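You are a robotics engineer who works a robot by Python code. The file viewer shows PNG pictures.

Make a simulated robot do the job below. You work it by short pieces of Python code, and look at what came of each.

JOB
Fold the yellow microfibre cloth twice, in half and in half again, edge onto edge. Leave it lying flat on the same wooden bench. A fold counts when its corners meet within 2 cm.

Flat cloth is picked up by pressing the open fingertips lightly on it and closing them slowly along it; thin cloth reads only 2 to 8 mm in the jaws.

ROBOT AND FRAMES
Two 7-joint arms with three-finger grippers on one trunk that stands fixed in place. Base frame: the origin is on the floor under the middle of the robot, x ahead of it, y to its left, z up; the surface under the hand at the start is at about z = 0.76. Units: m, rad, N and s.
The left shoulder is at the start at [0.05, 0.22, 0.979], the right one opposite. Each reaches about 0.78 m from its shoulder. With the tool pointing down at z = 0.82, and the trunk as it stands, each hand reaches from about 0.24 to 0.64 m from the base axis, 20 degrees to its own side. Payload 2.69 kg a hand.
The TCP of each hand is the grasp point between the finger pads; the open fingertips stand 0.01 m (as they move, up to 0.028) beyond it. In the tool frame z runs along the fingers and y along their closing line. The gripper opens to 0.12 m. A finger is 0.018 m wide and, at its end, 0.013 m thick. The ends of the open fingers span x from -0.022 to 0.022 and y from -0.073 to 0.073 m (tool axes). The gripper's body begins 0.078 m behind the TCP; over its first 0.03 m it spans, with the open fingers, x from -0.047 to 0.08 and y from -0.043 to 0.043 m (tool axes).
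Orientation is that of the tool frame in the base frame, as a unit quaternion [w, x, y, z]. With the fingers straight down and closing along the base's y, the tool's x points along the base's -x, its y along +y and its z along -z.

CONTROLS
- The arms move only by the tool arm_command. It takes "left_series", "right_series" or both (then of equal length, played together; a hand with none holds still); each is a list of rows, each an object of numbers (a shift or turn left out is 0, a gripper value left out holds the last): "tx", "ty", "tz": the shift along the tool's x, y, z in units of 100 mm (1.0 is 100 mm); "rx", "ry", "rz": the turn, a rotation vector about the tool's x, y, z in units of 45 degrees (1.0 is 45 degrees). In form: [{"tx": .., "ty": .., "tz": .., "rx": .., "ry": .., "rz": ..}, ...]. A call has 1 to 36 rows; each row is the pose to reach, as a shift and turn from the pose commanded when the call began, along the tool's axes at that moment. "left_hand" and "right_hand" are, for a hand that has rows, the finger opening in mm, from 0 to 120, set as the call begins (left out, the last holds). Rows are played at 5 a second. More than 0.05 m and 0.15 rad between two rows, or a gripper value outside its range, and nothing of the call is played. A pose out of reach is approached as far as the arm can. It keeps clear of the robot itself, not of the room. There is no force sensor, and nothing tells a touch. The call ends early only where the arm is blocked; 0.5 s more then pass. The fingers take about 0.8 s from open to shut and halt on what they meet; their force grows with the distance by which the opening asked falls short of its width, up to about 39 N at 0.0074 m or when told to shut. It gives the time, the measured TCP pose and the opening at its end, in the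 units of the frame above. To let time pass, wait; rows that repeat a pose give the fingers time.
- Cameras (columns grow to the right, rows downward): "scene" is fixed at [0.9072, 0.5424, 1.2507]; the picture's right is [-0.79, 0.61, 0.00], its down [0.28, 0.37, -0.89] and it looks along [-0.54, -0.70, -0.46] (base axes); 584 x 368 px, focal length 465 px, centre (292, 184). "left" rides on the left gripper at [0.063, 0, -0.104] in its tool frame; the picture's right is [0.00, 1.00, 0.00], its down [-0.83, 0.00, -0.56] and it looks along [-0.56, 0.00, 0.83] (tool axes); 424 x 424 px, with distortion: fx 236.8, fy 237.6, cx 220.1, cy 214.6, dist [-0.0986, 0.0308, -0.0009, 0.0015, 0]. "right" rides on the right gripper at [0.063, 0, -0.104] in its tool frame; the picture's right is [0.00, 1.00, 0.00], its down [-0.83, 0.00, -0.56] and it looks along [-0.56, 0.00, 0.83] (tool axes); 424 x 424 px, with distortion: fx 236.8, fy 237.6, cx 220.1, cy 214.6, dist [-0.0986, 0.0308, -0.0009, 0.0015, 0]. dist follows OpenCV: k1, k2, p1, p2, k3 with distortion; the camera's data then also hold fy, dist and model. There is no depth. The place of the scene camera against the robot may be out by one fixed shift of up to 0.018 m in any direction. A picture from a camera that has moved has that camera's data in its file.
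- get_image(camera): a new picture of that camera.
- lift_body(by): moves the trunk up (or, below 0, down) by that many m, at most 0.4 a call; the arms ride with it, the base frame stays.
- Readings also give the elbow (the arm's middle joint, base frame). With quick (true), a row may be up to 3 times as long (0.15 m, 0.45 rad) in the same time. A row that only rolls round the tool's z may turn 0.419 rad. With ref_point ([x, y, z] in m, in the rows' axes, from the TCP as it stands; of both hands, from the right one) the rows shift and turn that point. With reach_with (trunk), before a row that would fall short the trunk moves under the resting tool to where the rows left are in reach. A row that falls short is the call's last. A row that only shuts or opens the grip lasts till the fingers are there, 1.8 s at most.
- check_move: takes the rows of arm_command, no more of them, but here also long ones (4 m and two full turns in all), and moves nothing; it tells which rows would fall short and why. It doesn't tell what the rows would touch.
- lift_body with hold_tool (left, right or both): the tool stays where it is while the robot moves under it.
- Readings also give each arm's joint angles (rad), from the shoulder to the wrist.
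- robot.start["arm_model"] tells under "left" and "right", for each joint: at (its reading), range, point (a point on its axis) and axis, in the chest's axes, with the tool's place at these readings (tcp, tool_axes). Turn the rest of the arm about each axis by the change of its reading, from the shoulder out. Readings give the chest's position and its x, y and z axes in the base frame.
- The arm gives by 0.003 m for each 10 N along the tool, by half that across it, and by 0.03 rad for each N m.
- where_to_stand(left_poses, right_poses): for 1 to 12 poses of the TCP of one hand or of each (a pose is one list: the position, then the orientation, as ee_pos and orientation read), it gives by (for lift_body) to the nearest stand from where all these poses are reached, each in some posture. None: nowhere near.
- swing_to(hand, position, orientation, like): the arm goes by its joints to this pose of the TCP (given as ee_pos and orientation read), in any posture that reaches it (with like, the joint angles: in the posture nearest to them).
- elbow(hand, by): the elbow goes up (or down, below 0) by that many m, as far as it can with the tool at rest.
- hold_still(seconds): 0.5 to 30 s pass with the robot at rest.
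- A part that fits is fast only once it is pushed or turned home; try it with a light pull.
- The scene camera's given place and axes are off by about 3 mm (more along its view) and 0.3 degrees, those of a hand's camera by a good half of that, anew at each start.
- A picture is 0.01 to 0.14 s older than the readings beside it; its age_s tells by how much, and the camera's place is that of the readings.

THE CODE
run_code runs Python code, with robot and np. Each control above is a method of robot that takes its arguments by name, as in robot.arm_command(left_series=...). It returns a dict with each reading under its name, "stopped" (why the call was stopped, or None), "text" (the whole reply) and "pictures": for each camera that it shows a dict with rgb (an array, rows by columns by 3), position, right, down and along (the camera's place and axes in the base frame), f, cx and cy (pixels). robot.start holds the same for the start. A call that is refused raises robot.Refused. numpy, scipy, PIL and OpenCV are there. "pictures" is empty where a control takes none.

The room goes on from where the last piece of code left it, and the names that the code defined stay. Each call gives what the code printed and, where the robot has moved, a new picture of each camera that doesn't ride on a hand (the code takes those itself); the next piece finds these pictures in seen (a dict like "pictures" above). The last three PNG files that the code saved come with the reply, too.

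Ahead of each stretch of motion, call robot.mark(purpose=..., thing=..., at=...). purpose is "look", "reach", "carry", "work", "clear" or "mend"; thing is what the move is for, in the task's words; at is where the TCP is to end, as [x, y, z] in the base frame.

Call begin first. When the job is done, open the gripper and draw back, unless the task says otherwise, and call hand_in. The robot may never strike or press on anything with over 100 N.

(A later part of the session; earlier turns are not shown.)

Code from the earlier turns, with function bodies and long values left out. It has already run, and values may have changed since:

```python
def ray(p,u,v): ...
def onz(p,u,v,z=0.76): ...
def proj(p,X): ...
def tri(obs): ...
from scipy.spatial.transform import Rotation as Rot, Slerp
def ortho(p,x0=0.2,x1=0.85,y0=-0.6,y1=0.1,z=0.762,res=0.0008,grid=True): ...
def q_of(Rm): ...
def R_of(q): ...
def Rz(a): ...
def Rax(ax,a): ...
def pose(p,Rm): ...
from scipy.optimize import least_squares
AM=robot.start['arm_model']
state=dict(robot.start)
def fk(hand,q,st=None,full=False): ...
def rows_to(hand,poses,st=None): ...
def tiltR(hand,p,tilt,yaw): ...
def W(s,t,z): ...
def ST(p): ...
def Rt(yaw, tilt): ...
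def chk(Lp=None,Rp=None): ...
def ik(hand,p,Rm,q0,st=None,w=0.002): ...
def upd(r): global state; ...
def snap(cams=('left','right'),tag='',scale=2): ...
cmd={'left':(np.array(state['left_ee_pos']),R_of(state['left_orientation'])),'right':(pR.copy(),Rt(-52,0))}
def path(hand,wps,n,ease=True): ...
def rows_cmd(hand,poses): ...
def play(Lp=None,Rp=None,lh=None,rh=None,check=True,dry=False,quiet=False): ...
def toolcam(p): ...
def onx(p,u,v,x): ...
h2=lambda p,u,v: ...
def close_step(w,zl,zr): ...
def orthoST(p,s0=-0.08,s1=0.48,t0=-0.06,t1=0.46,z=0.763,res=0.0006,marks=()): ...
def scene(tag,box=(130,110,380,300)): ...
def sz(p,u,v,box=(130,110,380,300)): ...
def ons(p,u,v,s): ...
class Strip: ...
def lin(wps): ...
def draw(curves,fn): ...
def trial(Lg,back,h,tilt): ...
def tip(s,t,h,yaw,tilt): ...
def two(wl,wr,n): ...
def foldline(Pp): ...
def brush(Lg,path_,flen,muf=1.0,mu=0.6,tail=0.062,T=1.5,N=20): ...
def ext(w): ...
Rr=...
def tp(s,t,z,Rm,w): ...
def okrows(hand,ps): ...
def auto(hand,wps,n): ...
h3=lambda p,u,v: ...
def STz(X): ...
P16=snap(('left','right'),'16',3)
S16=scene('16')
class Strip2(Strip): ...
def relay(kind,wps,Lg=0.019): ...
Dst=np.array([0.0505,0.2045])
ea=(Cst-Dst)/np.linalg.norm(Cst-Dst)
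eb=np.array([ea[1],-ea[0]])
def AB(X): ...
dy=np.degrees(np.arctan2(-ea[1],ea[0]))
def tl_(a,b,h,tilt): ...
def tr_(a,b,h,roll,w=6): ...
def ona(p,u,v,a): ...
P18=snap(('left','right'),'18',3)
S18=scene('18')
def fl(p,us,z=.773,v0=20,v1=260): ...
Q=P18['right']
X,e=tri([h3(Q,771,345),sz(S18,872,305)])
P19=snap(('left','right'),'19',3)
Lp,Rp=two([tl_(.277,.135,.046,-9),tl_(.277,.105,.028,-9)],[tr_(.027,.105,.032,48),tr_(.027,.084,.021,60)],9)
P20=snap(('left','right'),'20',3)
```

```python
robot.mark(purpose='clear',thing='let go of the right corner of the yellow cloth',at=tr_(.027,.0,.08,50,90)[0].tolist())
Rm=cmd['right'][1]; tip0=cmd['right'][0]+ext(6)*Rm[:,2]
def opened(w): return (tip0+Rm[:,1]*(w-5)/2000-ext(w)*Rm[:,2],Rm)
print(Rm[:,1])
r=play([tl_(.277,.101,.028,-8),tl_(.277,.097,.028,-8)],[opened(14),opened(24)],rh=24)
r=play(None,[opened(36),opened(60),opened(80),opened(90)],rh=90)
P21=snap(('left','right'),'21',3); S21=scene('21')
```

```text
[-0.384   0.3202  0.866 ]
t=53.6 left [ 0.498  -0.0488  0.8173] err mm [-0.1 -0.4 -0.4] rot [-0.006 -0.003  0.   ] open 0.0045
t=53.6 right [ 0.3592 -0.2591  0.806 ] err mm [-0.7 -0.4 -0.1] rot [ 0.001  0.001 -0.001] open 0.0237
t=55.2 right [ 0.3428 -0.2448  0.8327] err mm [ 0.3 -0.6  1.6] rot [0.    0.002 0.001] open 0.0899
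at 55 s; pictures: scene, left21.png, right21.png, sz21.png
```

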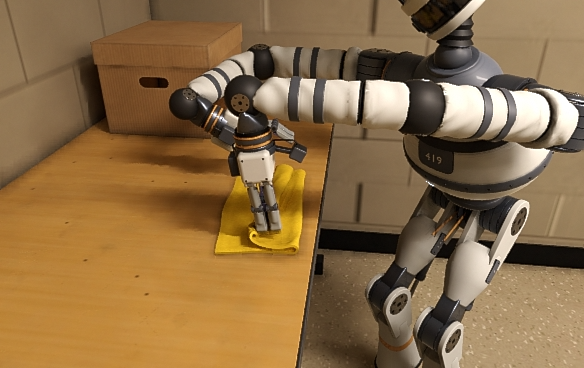

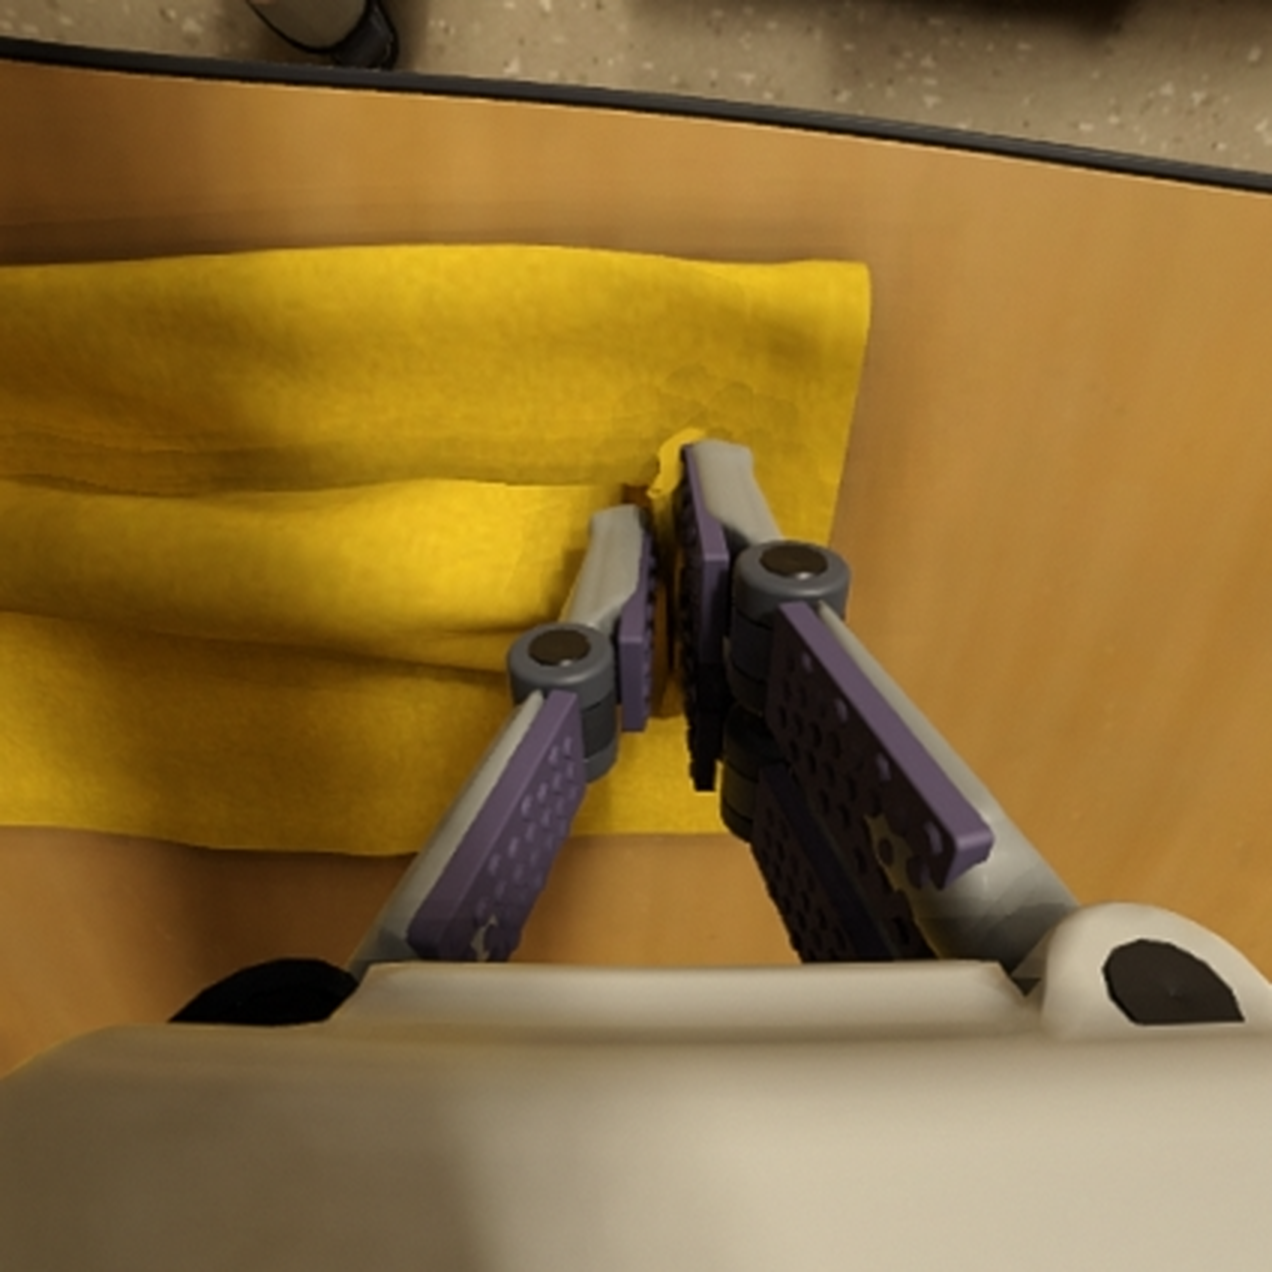

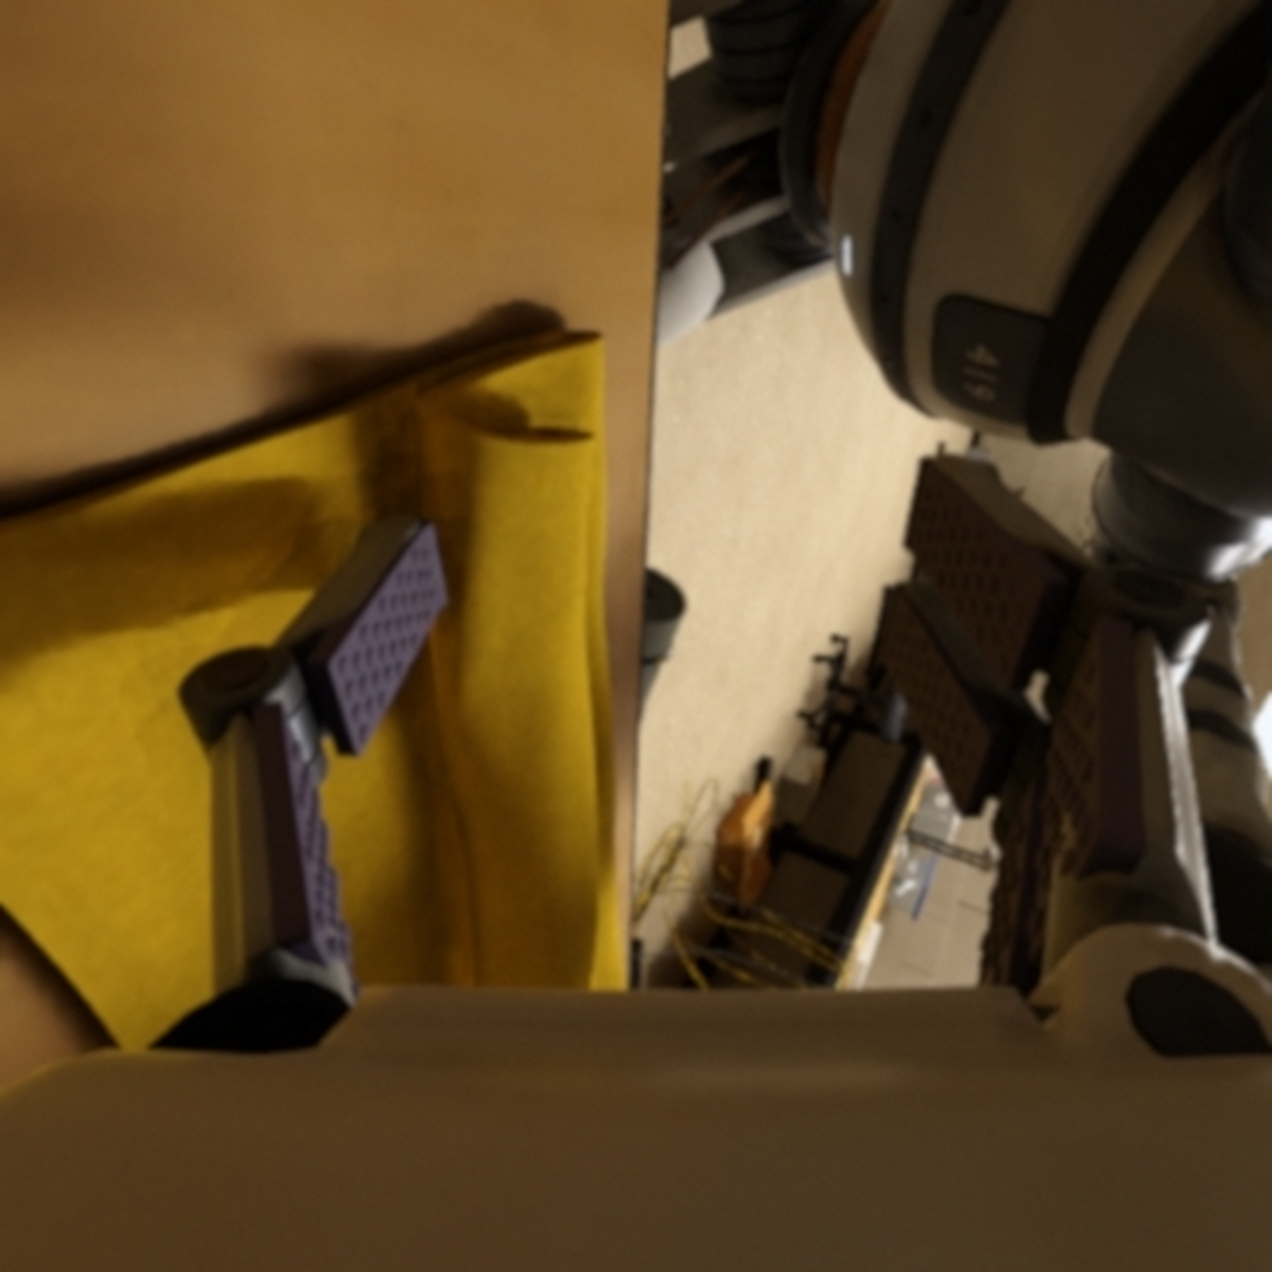

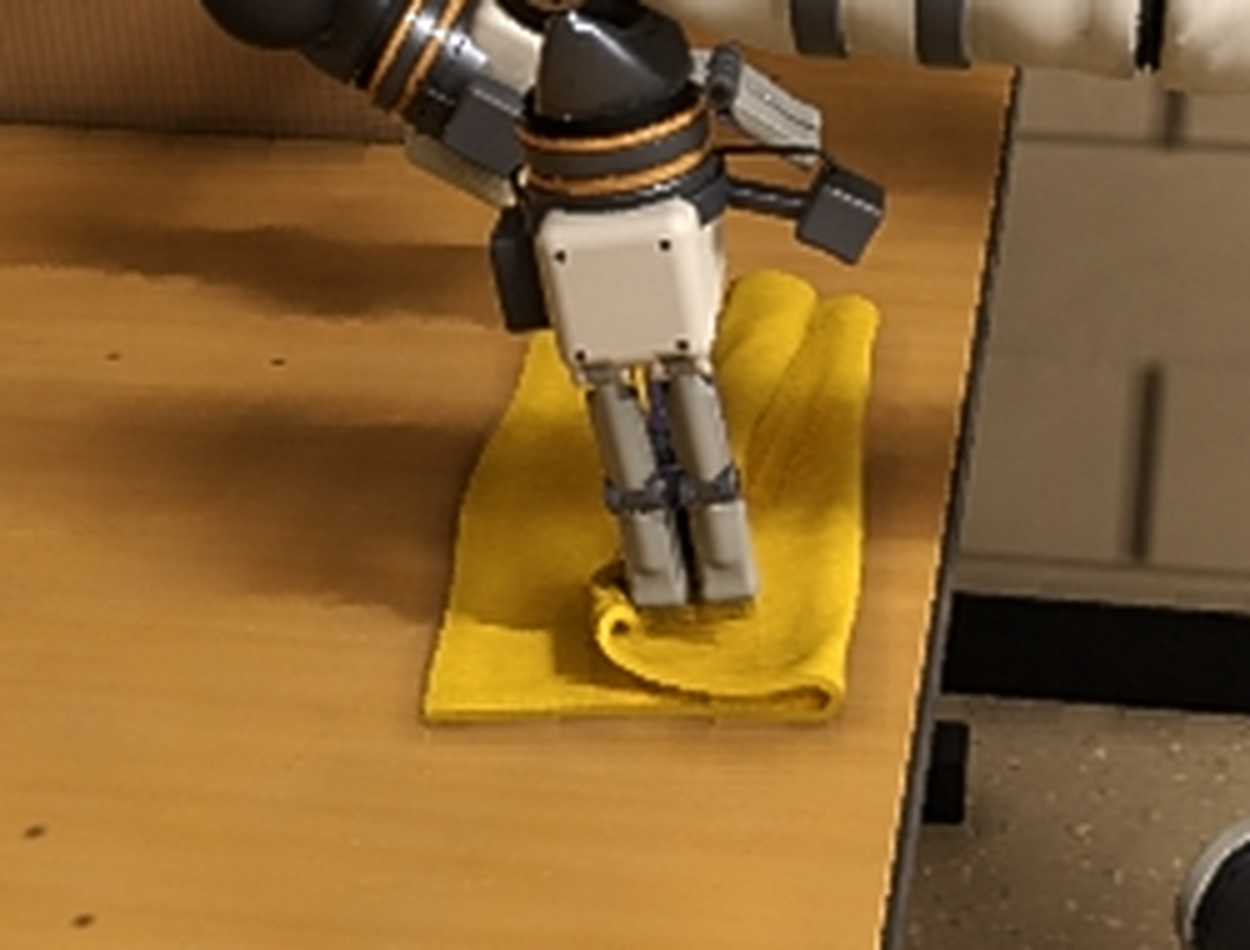

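```python
print(state['right_joint angles'])
def scan(p,Rm,seed):
    out=[]
    for j3 in np.linspace(-0.6,2.4,11):
        rg=np.array(AM['right']['range']).copy(); rg[6]=[-5,5]
        def f(q):
            a,b=fk('right',q); return np.r_[a-p,0.3*Rot.from_matrix(b@Rm.T).as_rotvec(),0.1*(q[2]-j3)]
        q0=np.clip(np.array(seed,float),rg[:,0]+.01,rg[:,1]-.01); q0[2]=j3
        s=least_squares(f,q0,bounds=(rg[:,0],rg[:,1]),max_nfev=40)
        if np.linalg.norm(s.fun)<2e-3: out.append((s.x.round(2),fk('right',s.x,full=True)[2][3].round(2)))
    return out
for nm,(p,Rm) in [('pick',tip(.35,.10,0,-130,0)),('mid',tip(.25,.11,.12,-130,-55)),('place',tip(.09,.125,.05,-130,-80))]:
    print(nm,Rm[:,2].round(2))
    for q,el in scan(p,Rm,[2.3,0.5,1.2,1.5,-1.0,-1.2,3.1]): print('  ',q,el)
```

```text
[2.089, 0.986, 1.353, 1.412, -0.559, -1.878, -0.379]
pick [ 0.  0. -1.]
   [ 2.6  -0.26  0.3   1.03 -0.13 -1.1   2.7 ] [ 0.3  -0.14  1.11]
   [ 2.53 -0.11  0.6   1.03 -0.52 -1.16  2.89] [ 0.31 -0.17  1.1 ]
   [ 2.42  0.01  0.9   1.03 -0.86 -1.27  3.04] [ 0.33 -0.2   1.07]
   [ 2.28  0.09  1.2   1.03 -1.17 -1.42  3.13] [ 0.34 -0.22  1.04]
   [ 2.13  0.13  1.5   1.03 -1.45 -1.58  3.17] [ 0.34 -0.23  1.01]
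   [ 1.98  0.11  1.8   1.03 -1.73 -1.74  3.17] [ 0.34 -0.23  0.97]
   [ 1.84  0.06  2.1   1.03 -2.02 -1.9   3.12] [ 0.34 -0.21  0.94]
mid [ 0.53  0.63 -0.57]
   [ 2.77  1.14  0.9   2.25 -1.54 -0.47  3.39] [ 0.17 -0.48  1.06]
   [ 2.52  1.2   1.2   2.25 -1.59 -0.59  3.4 ] [ 0.17 -0.48  1.03]
   [ 2.26  1.22  1.5   2.25 -1.62 -0.69  3.39] [ 0.17 -0.48  1.  ]
   [ 1.99  1.21  1.8   2.25 -1.65 -0.79  3.38] [ 0.18 -0.48  0.98]
   [ 1.73  1.17  2.1   2.25 -1.69 -0.9   3.37] [ 0.18 -0.48  0.95]
   [ 1.49  1.09  2.4   2.25 -1.73 -1.04  3.34] [ 0.19 -0.47  0.92]
place [ 0.63  0.75 -0.17]
   [ 2.27  1.99  0.9   2.29 -0.26 -0.49  1.34] [-0.04 -0.5   0.94]
   [ 1.84  1.9   1.2   2.29  0.18 -0.48  0.93] [-0.02 -0.5   0.98]
   [ 1.46  1.87  1.5   2.29  0.46 -0.52  0.67] [-0.   -0.51  1.01]
   [ 1.08  1.88  1.8   2.29 -2.47  0.59  3.61] [ 0.02 -0.51  1.03]
   [ 0.68  1.94  2.1   2.29 -2.27  0.69  3.43] [ 0.05 -0.5   1.06]
   [ 0.18  2.12  2.4   2.29 -2.    0.95  3.21] [ 0.11 -0.48  1.1 ]
at 55 s; pictures: none, as the robot has not moved
```

```python
robot.mark(purpose='mend',thing='brush the folded-back edge of the yellow cloth forward onto the far edge',at=tl_(.25,.10,.045,0)[0].tolist())
def tlw(a,b,h,tilt,w,roll=0):
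    s,t=Dst+a*ea+b*eb; Rm=Rt(-45+dy,tilt)@Rax([1,0,0],roll); return tp(s,t,0.763+h,Rm,w)
def trr(a,b,h,roll,w): # b,h of the rear (two-finger) pad's tip
    s,t=Dst+a*ea+b*eb; Rm=Rz(dy)@Rr(45,roll); p,_=tp(s,t,0.763+h,Rm,w); return (p-Rm[:,1]*w/2000,Rm)
Rp=auto('right',[trr(.04,.125,.085,35,60),trr(.06,.115,.05,0,30)],12)
n=len(Rp)
l0=cmd['left']
old=cmd['left']; cmd['left']=tlw(.285,.095,.029,-7,40)
rest=path('left',[tlw(.272,.094,.042,-4,75),tlw(.25,.10,.046,0,75)],n-3); cmd['left']=old
Lp=[tlw(.278,.097,.028,-8,6),tlw(.281,.096,.028,-8,20),tlw(.285,.095,.029,-7,40)]+rest
print(np.array([np.r_[AB(p),p[2]] for p,_ in Rp]).round(3))
# lowest thumb corner of the right hand on the way, if the fingers were still open
print([round((p+ext(90)*Rm[:,2]-Rm[:,1]*.058)[2],3) for p,Rm in Rp[:6]],[round((p+ext(30)*Rm[:,2]-Rm[:,1]*.028)[2],3) for p,Rm in Rp])
print(play(Lp,Rp,dry=True))
```

```text
[[0.028 0.087 0.834]
 [0.03  0.086 0.839]
 [0.032 0.085 0.844]
 [0.036 0.084 0.849]
 [0.039 0.085 0.852]
 [0.042 0.086 0.852]
 [0.045 0.088 0.852]
 [0.049 0.091 0.851]
 [0.052 0.094 0.849]
 [0.056 0.096 0.846]
 [0.058 0.098 0.843]
 [0.06  0.1   0.841]]
[np.float64(0.774), np.float64(0.78), np.float64(0.787), np.float64(0.794), np.float64(0.8), np.float64(0.805)] [np.float64(0.796), np.float64(0.8), np.float64(0.805), np.float64(0.809), np.float64(0.813), np.float64(0.814), np.float64(0.815), np.float64(0.816), np.float64(0.816), np.float64(0.815), np.float64(0.814), np.float64(0.813)]
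every row is in reach
at 55 s; pictures: scene
```

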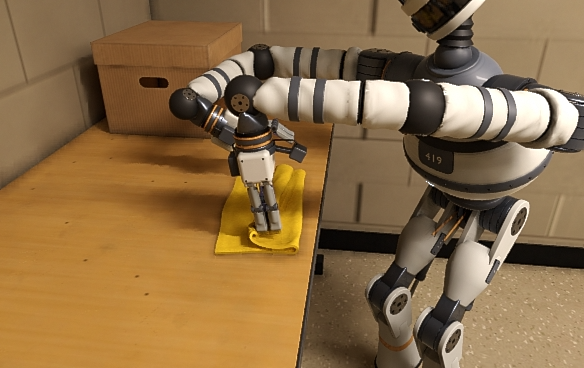

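```python
Rp=auto('right',[trr(.04,.122,.078,32,90),trr(.06,.118,.048,0,90)],12)
print(len(Rp),len(Lp),[ (AB(p+ext(90)*Rm[:,2]-Rm[:,1]*.045)[1].round(3),round((p+ext(90)*Rm[:,2]-Rm[:,1]*.058)[2],3)) for p,Rm in Rp])
r=play(Lp,Rp,lh=75)
P22=snap(('left','right'),'22',3); S22=scene('22')
```

```text
12 12 [(np.float64(0.079), np.float64(0.772)), (np.float64(0.074), np.float64(0.773)), (np.float64(0.067), np.float64(0.776)), (np.float64(0.06), np.float64(0.779)), (np.float64(0.052), np.float64(0.783)), (np.float64(0.044), np.float64(0.787)), (np.float64(0.038), np.float64(0.792)), (np.float64(0.033), np.float64(0.797)), (np.float64(0.031), np.float64(0.802)), (np.float64(0.029), np.float64(0.806)), (np.float64(0.028), np.float64(0.809)), (np.float64(0.028), np.float64(0.811))]
t=57.9 left [ 0.4756 -0.0649  0.8331] err mm [-0.  -0.1 -0.1] rot [-0.006  0.002 -0.002] open 0.0752
t=57.9 right [ 0.3746 -0.2293  0.831 ] err mm [-0.1 -1.2 -0.7] rot [ 0.003 -0.005  0.   ] open 0.0899
at 58 s; pictures: scene, left22.png, right22.png, sz22.png
```

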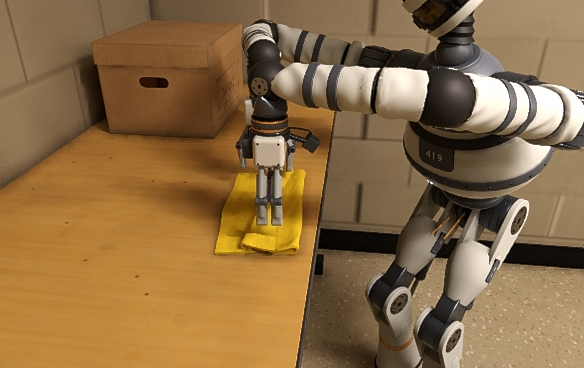

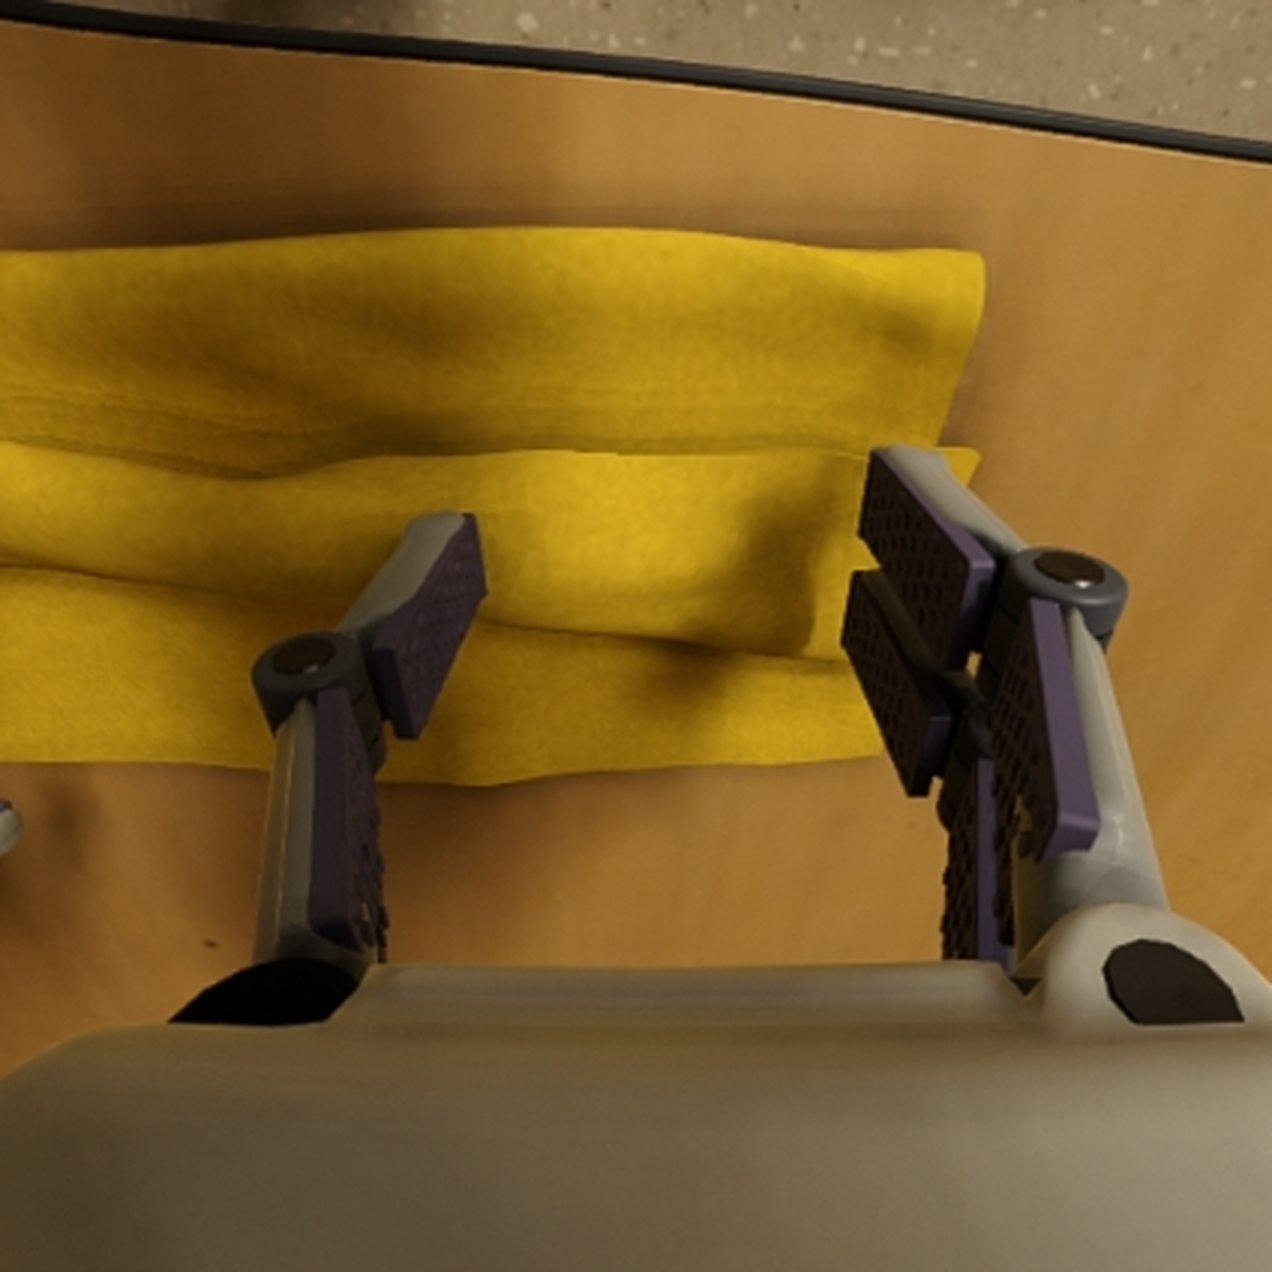

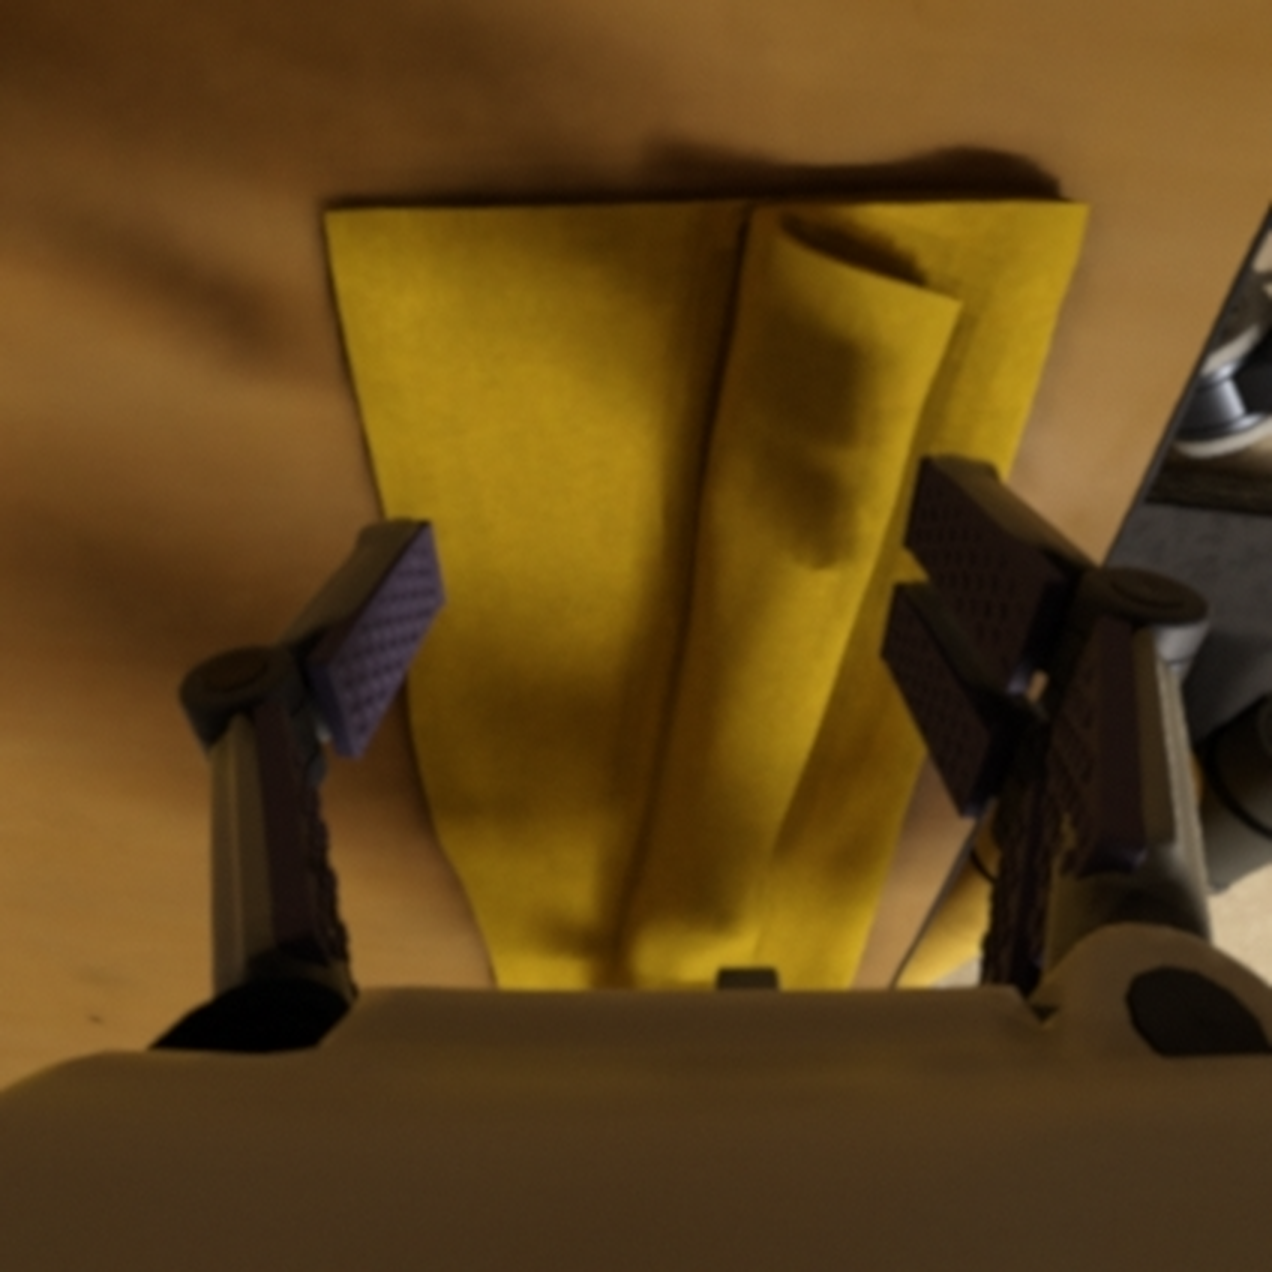

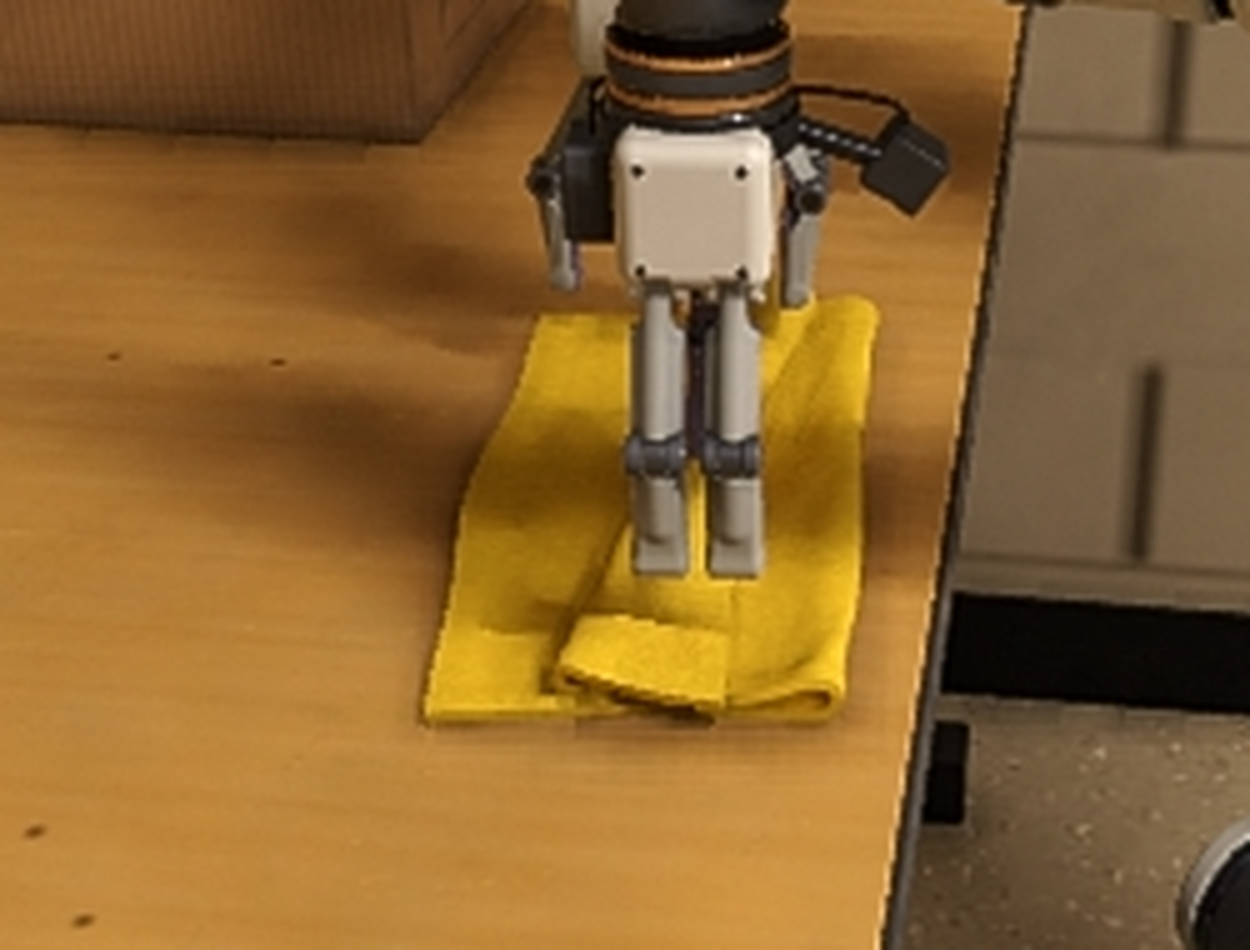

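```python
Q=P22['right'];QL=P22['left']
def ABz(X): return np.r_[AB(X),round(X[2]-.763,4)]
X,e=tri([h3(QL,980,450),sz(S22,725,703)]); print('B corner',ABz(X),e)
X,e=tri([h3(Q,962,303),sz(S22,815,298)]); print('A corner',ABz(X),e)
X,e=tri([h3(Q,962,303),h3(P21['right'],592,436)]); print('A corner',ABz(X),e)
print('edge L',[AB(onz(*h3(QL,u,v),.774)) for u,v in [(5,440),(130,462),(260,480),(400,456),(560,452),(700,457),(860,452)]])
print('front L',[AB(onz(*h3(QL,u,v),.775)) for u,v in [(5,566),(130,578),(260,597),(560,635),(700,648),(830,660)]])
print('edge R',[AB(onz(*h3(Q,u,v),.778)) for u,v in [(962,303),(925,400),(880,550),(830,700),(775,850)]])
print('front R',[AB(onz(*h3(Q,u,v),.772)) for u,v in [(755,210),(715,450),(690,650),(640,870)]])
print('fold R',AB(onz(*h3(Q,1088,205),.773)),'D',AB(onz(*h3(Q,326,211),.765)))
print('side profile',[ona(*sz(S22,u,v),.326).round(3) for u,v in [(725,703),(650,690),(575,668),(555,678),(570,690),(780,692),(825,680),(843,700)]])
print('ridge',[ona(*sz(S22,u,v),.298).round(3) for u,v in [(724,632),(650,622),(590,616)]])
```

```text
B corner [0.328  0.1069 0.0082] [0.0008, 0.0008]
A corner [0.0161 0.1298 0.017 ] [0.0038, 0.0038]
A corner [0.0143 0.1317 0.0228] [0.0005, 0.0005]
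edge L [array([0.0888, 0.1144]), array([0.1192, 0.108 ]), array([0.1516, 0.1025]), array([0.1882, 0.1076]), array([0.2267, 0.1079]), array([0.2597, 0.1064]), array([0.2976, 0.1078])]
front L [array([0.0712, 0.0805]), array([0.1064, 0.0763]), array([0.1418, 0.07  ]), array([0.2228, 0.0573]), array([0.2611, 0.0528]), array([0.2977, 0.0486])]
edge R [array([0.0158, 0.1346]), array([0.036 , 0.1307]), array([0.0728, 0.1267]), array([0.1199, 0.1207]), array([0.1841, 0.1113])]
front R [array([-0.    ,  0.0911]), array([0.0501, 0.0852]), array([0.107 , 0.0808]), array([0.2023, 0.0655])]
fold R [-0.003   0.1587] D [-0.0007  0.0006]
side profile [array([0.326, 0.106, 0.007]), array([0.326, 0.08 , 0.012]), array([0.326, 0.054, 0.021]), array([0.326, 0.047, 0.016]), array([0.326, 0.052, 0.011]), array([0.326, 0.125, 0.012]), array([0.326, 0.141, 0.018]), array([0.326, 0.147, 0.009])]
ridge [array([0.298, 0.104, 0.018]), array([0.298, 0.077, 0.022]), array([0.298, 0.056, 0.024])]
at 58 s; pictures: none, as the robot has not moved
```

```python
Lp,Rp=two([tlw(.25,.108,.022,0,75),tlw(.25,.10,.0135,0,75),tlw(.25,.055,.014,5,75)],[trr(.055,.136,.026,0,90),trr(.055,.133,.0135,0,90),trr(.055,.12,.012,0,90),trr(.055,.075,.012,0,90)],11)
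r=play(Lp,Rp)
P23=snap(('left','right'),'23',3); S23=scene('23')
```

```text
t=60.5 left [ 0.5085 -0.0909  0.8021] err mm [-0.1  1.4  1. ] rot [-0.001 -0.002 -0.003] open 0.0752
t=60.5 right [ 0.4044 -0.2603  0.7955] err mm [-0.1 -0.9 -0.2] rot [-0.002  0.004  0.   ] open 0.0899
at 60 s; pictures: scene, left23.png, right23.png, sz23.png
```

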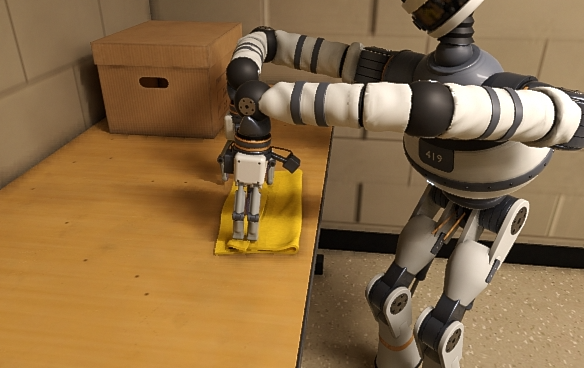

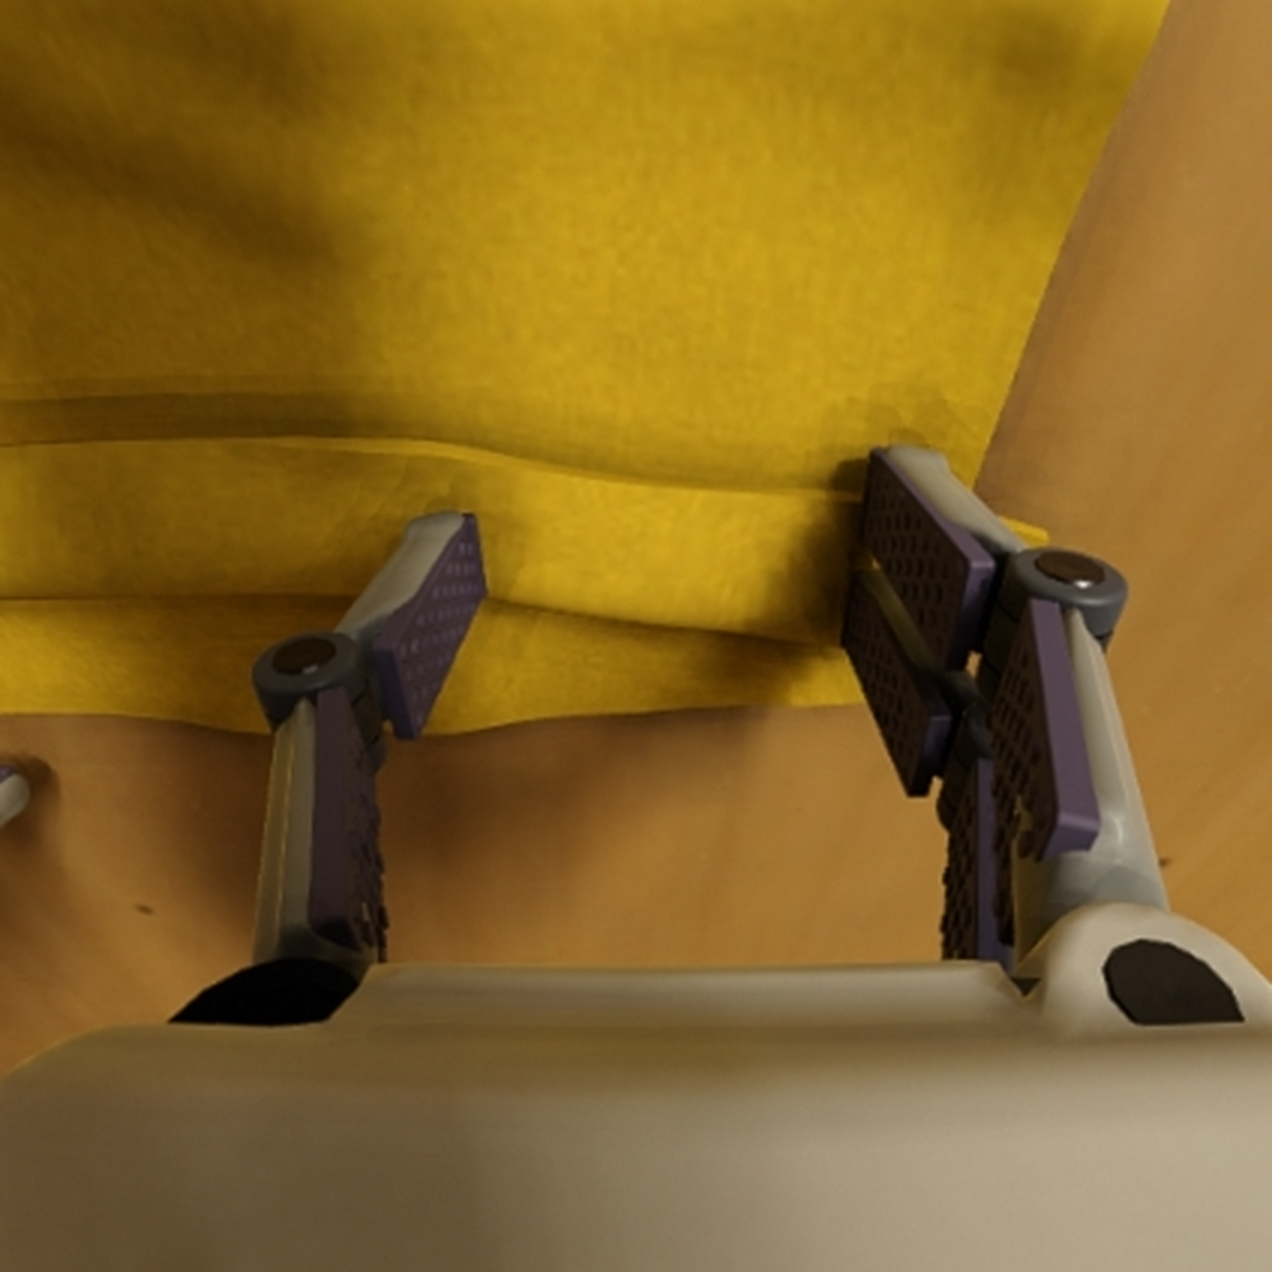

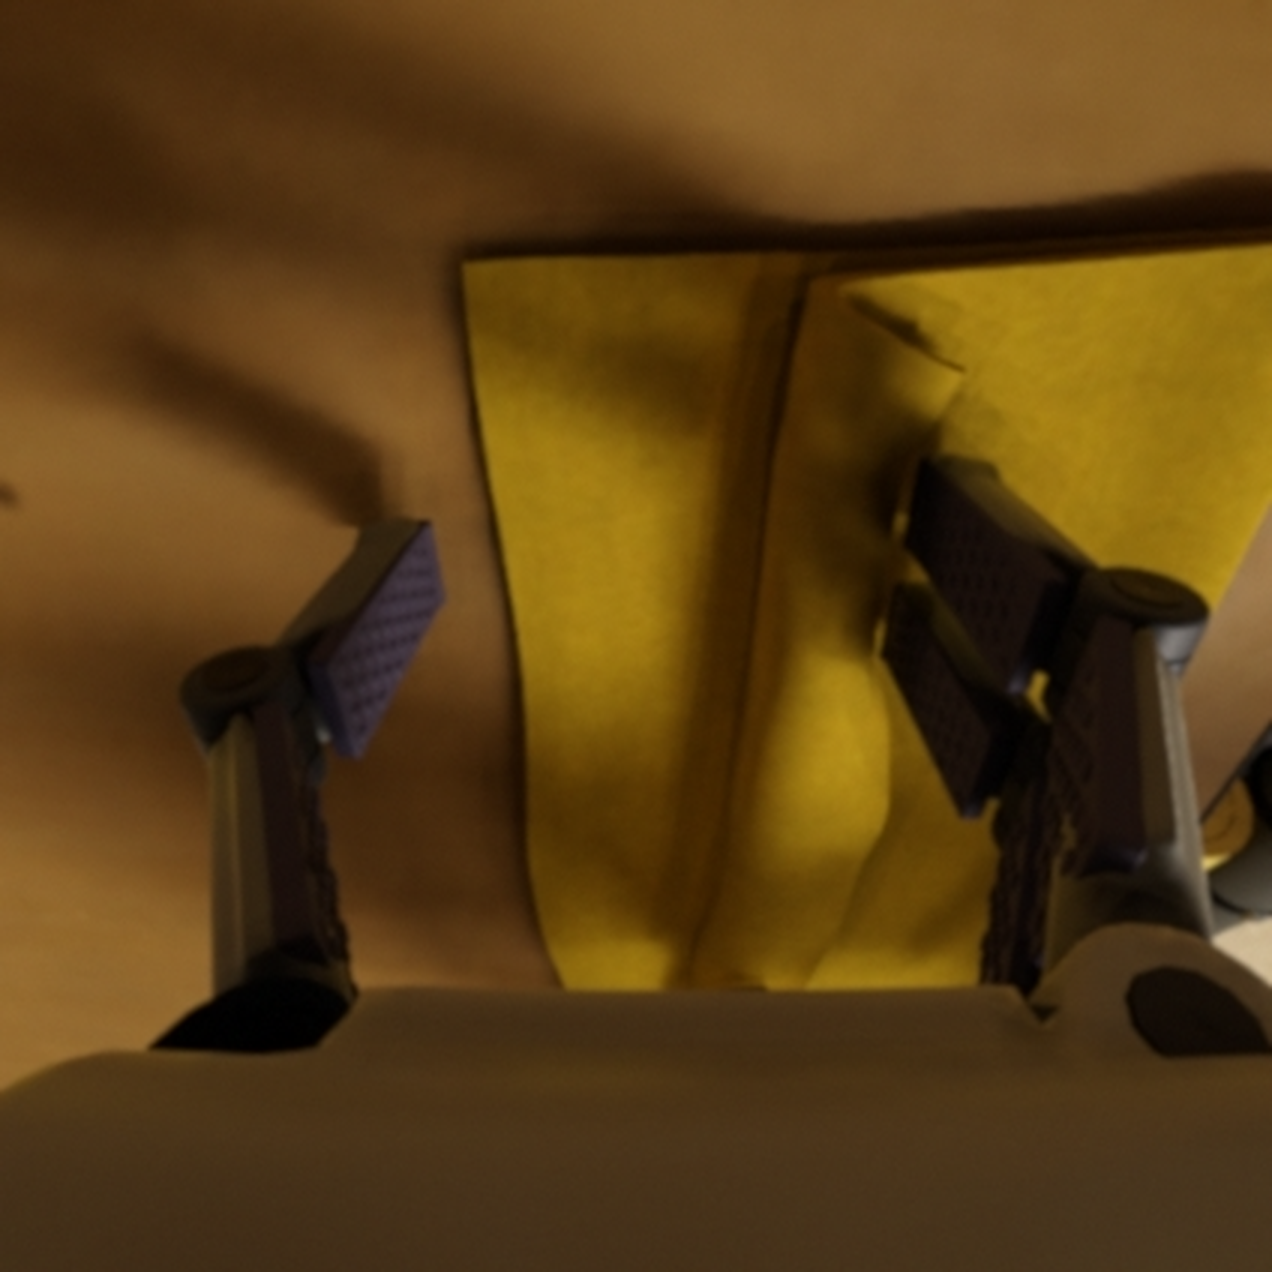

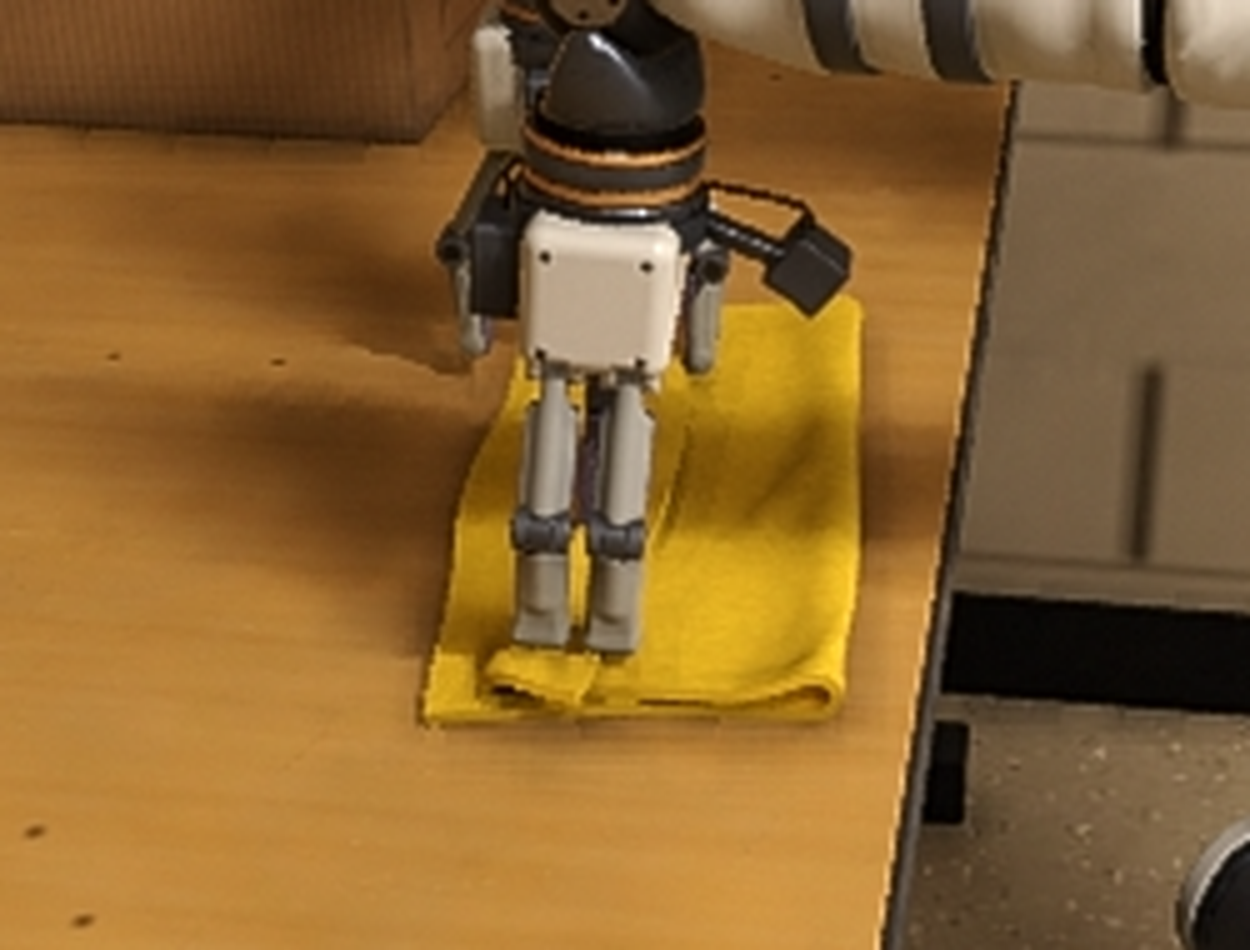

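```python
Lp,Rp=two([tlw(.25,.02,.017,14,75,),tlw(.25,-.012,.021,22,75),tlw(.25,-.03,.036,28,75)],[trr(.055,.025,.013,0,90),trr(.055,-.02,.014,0,90),trr(.055,-.04,.032,0,90)],11)
r=play(Lp,Rp)
P24=snap(('left','right'),'24',3); S24=scene('24')
```

```text
t=63.1 left [ 0.5666 -0.1409  0.8211] err mm [-0.1 -0.1  0.8] rot [-0.004 -0.002 -0.002] open 0.0752
t=63.1 right [ 0.4937 -0.3351  0.817 ] err mm [ 0.9 -2.   1.3] rot [-0.004  0.003  0.   ] open 0.0899
at 63 s; pictures: scene, left24.png, right24.png, sz24.png
```

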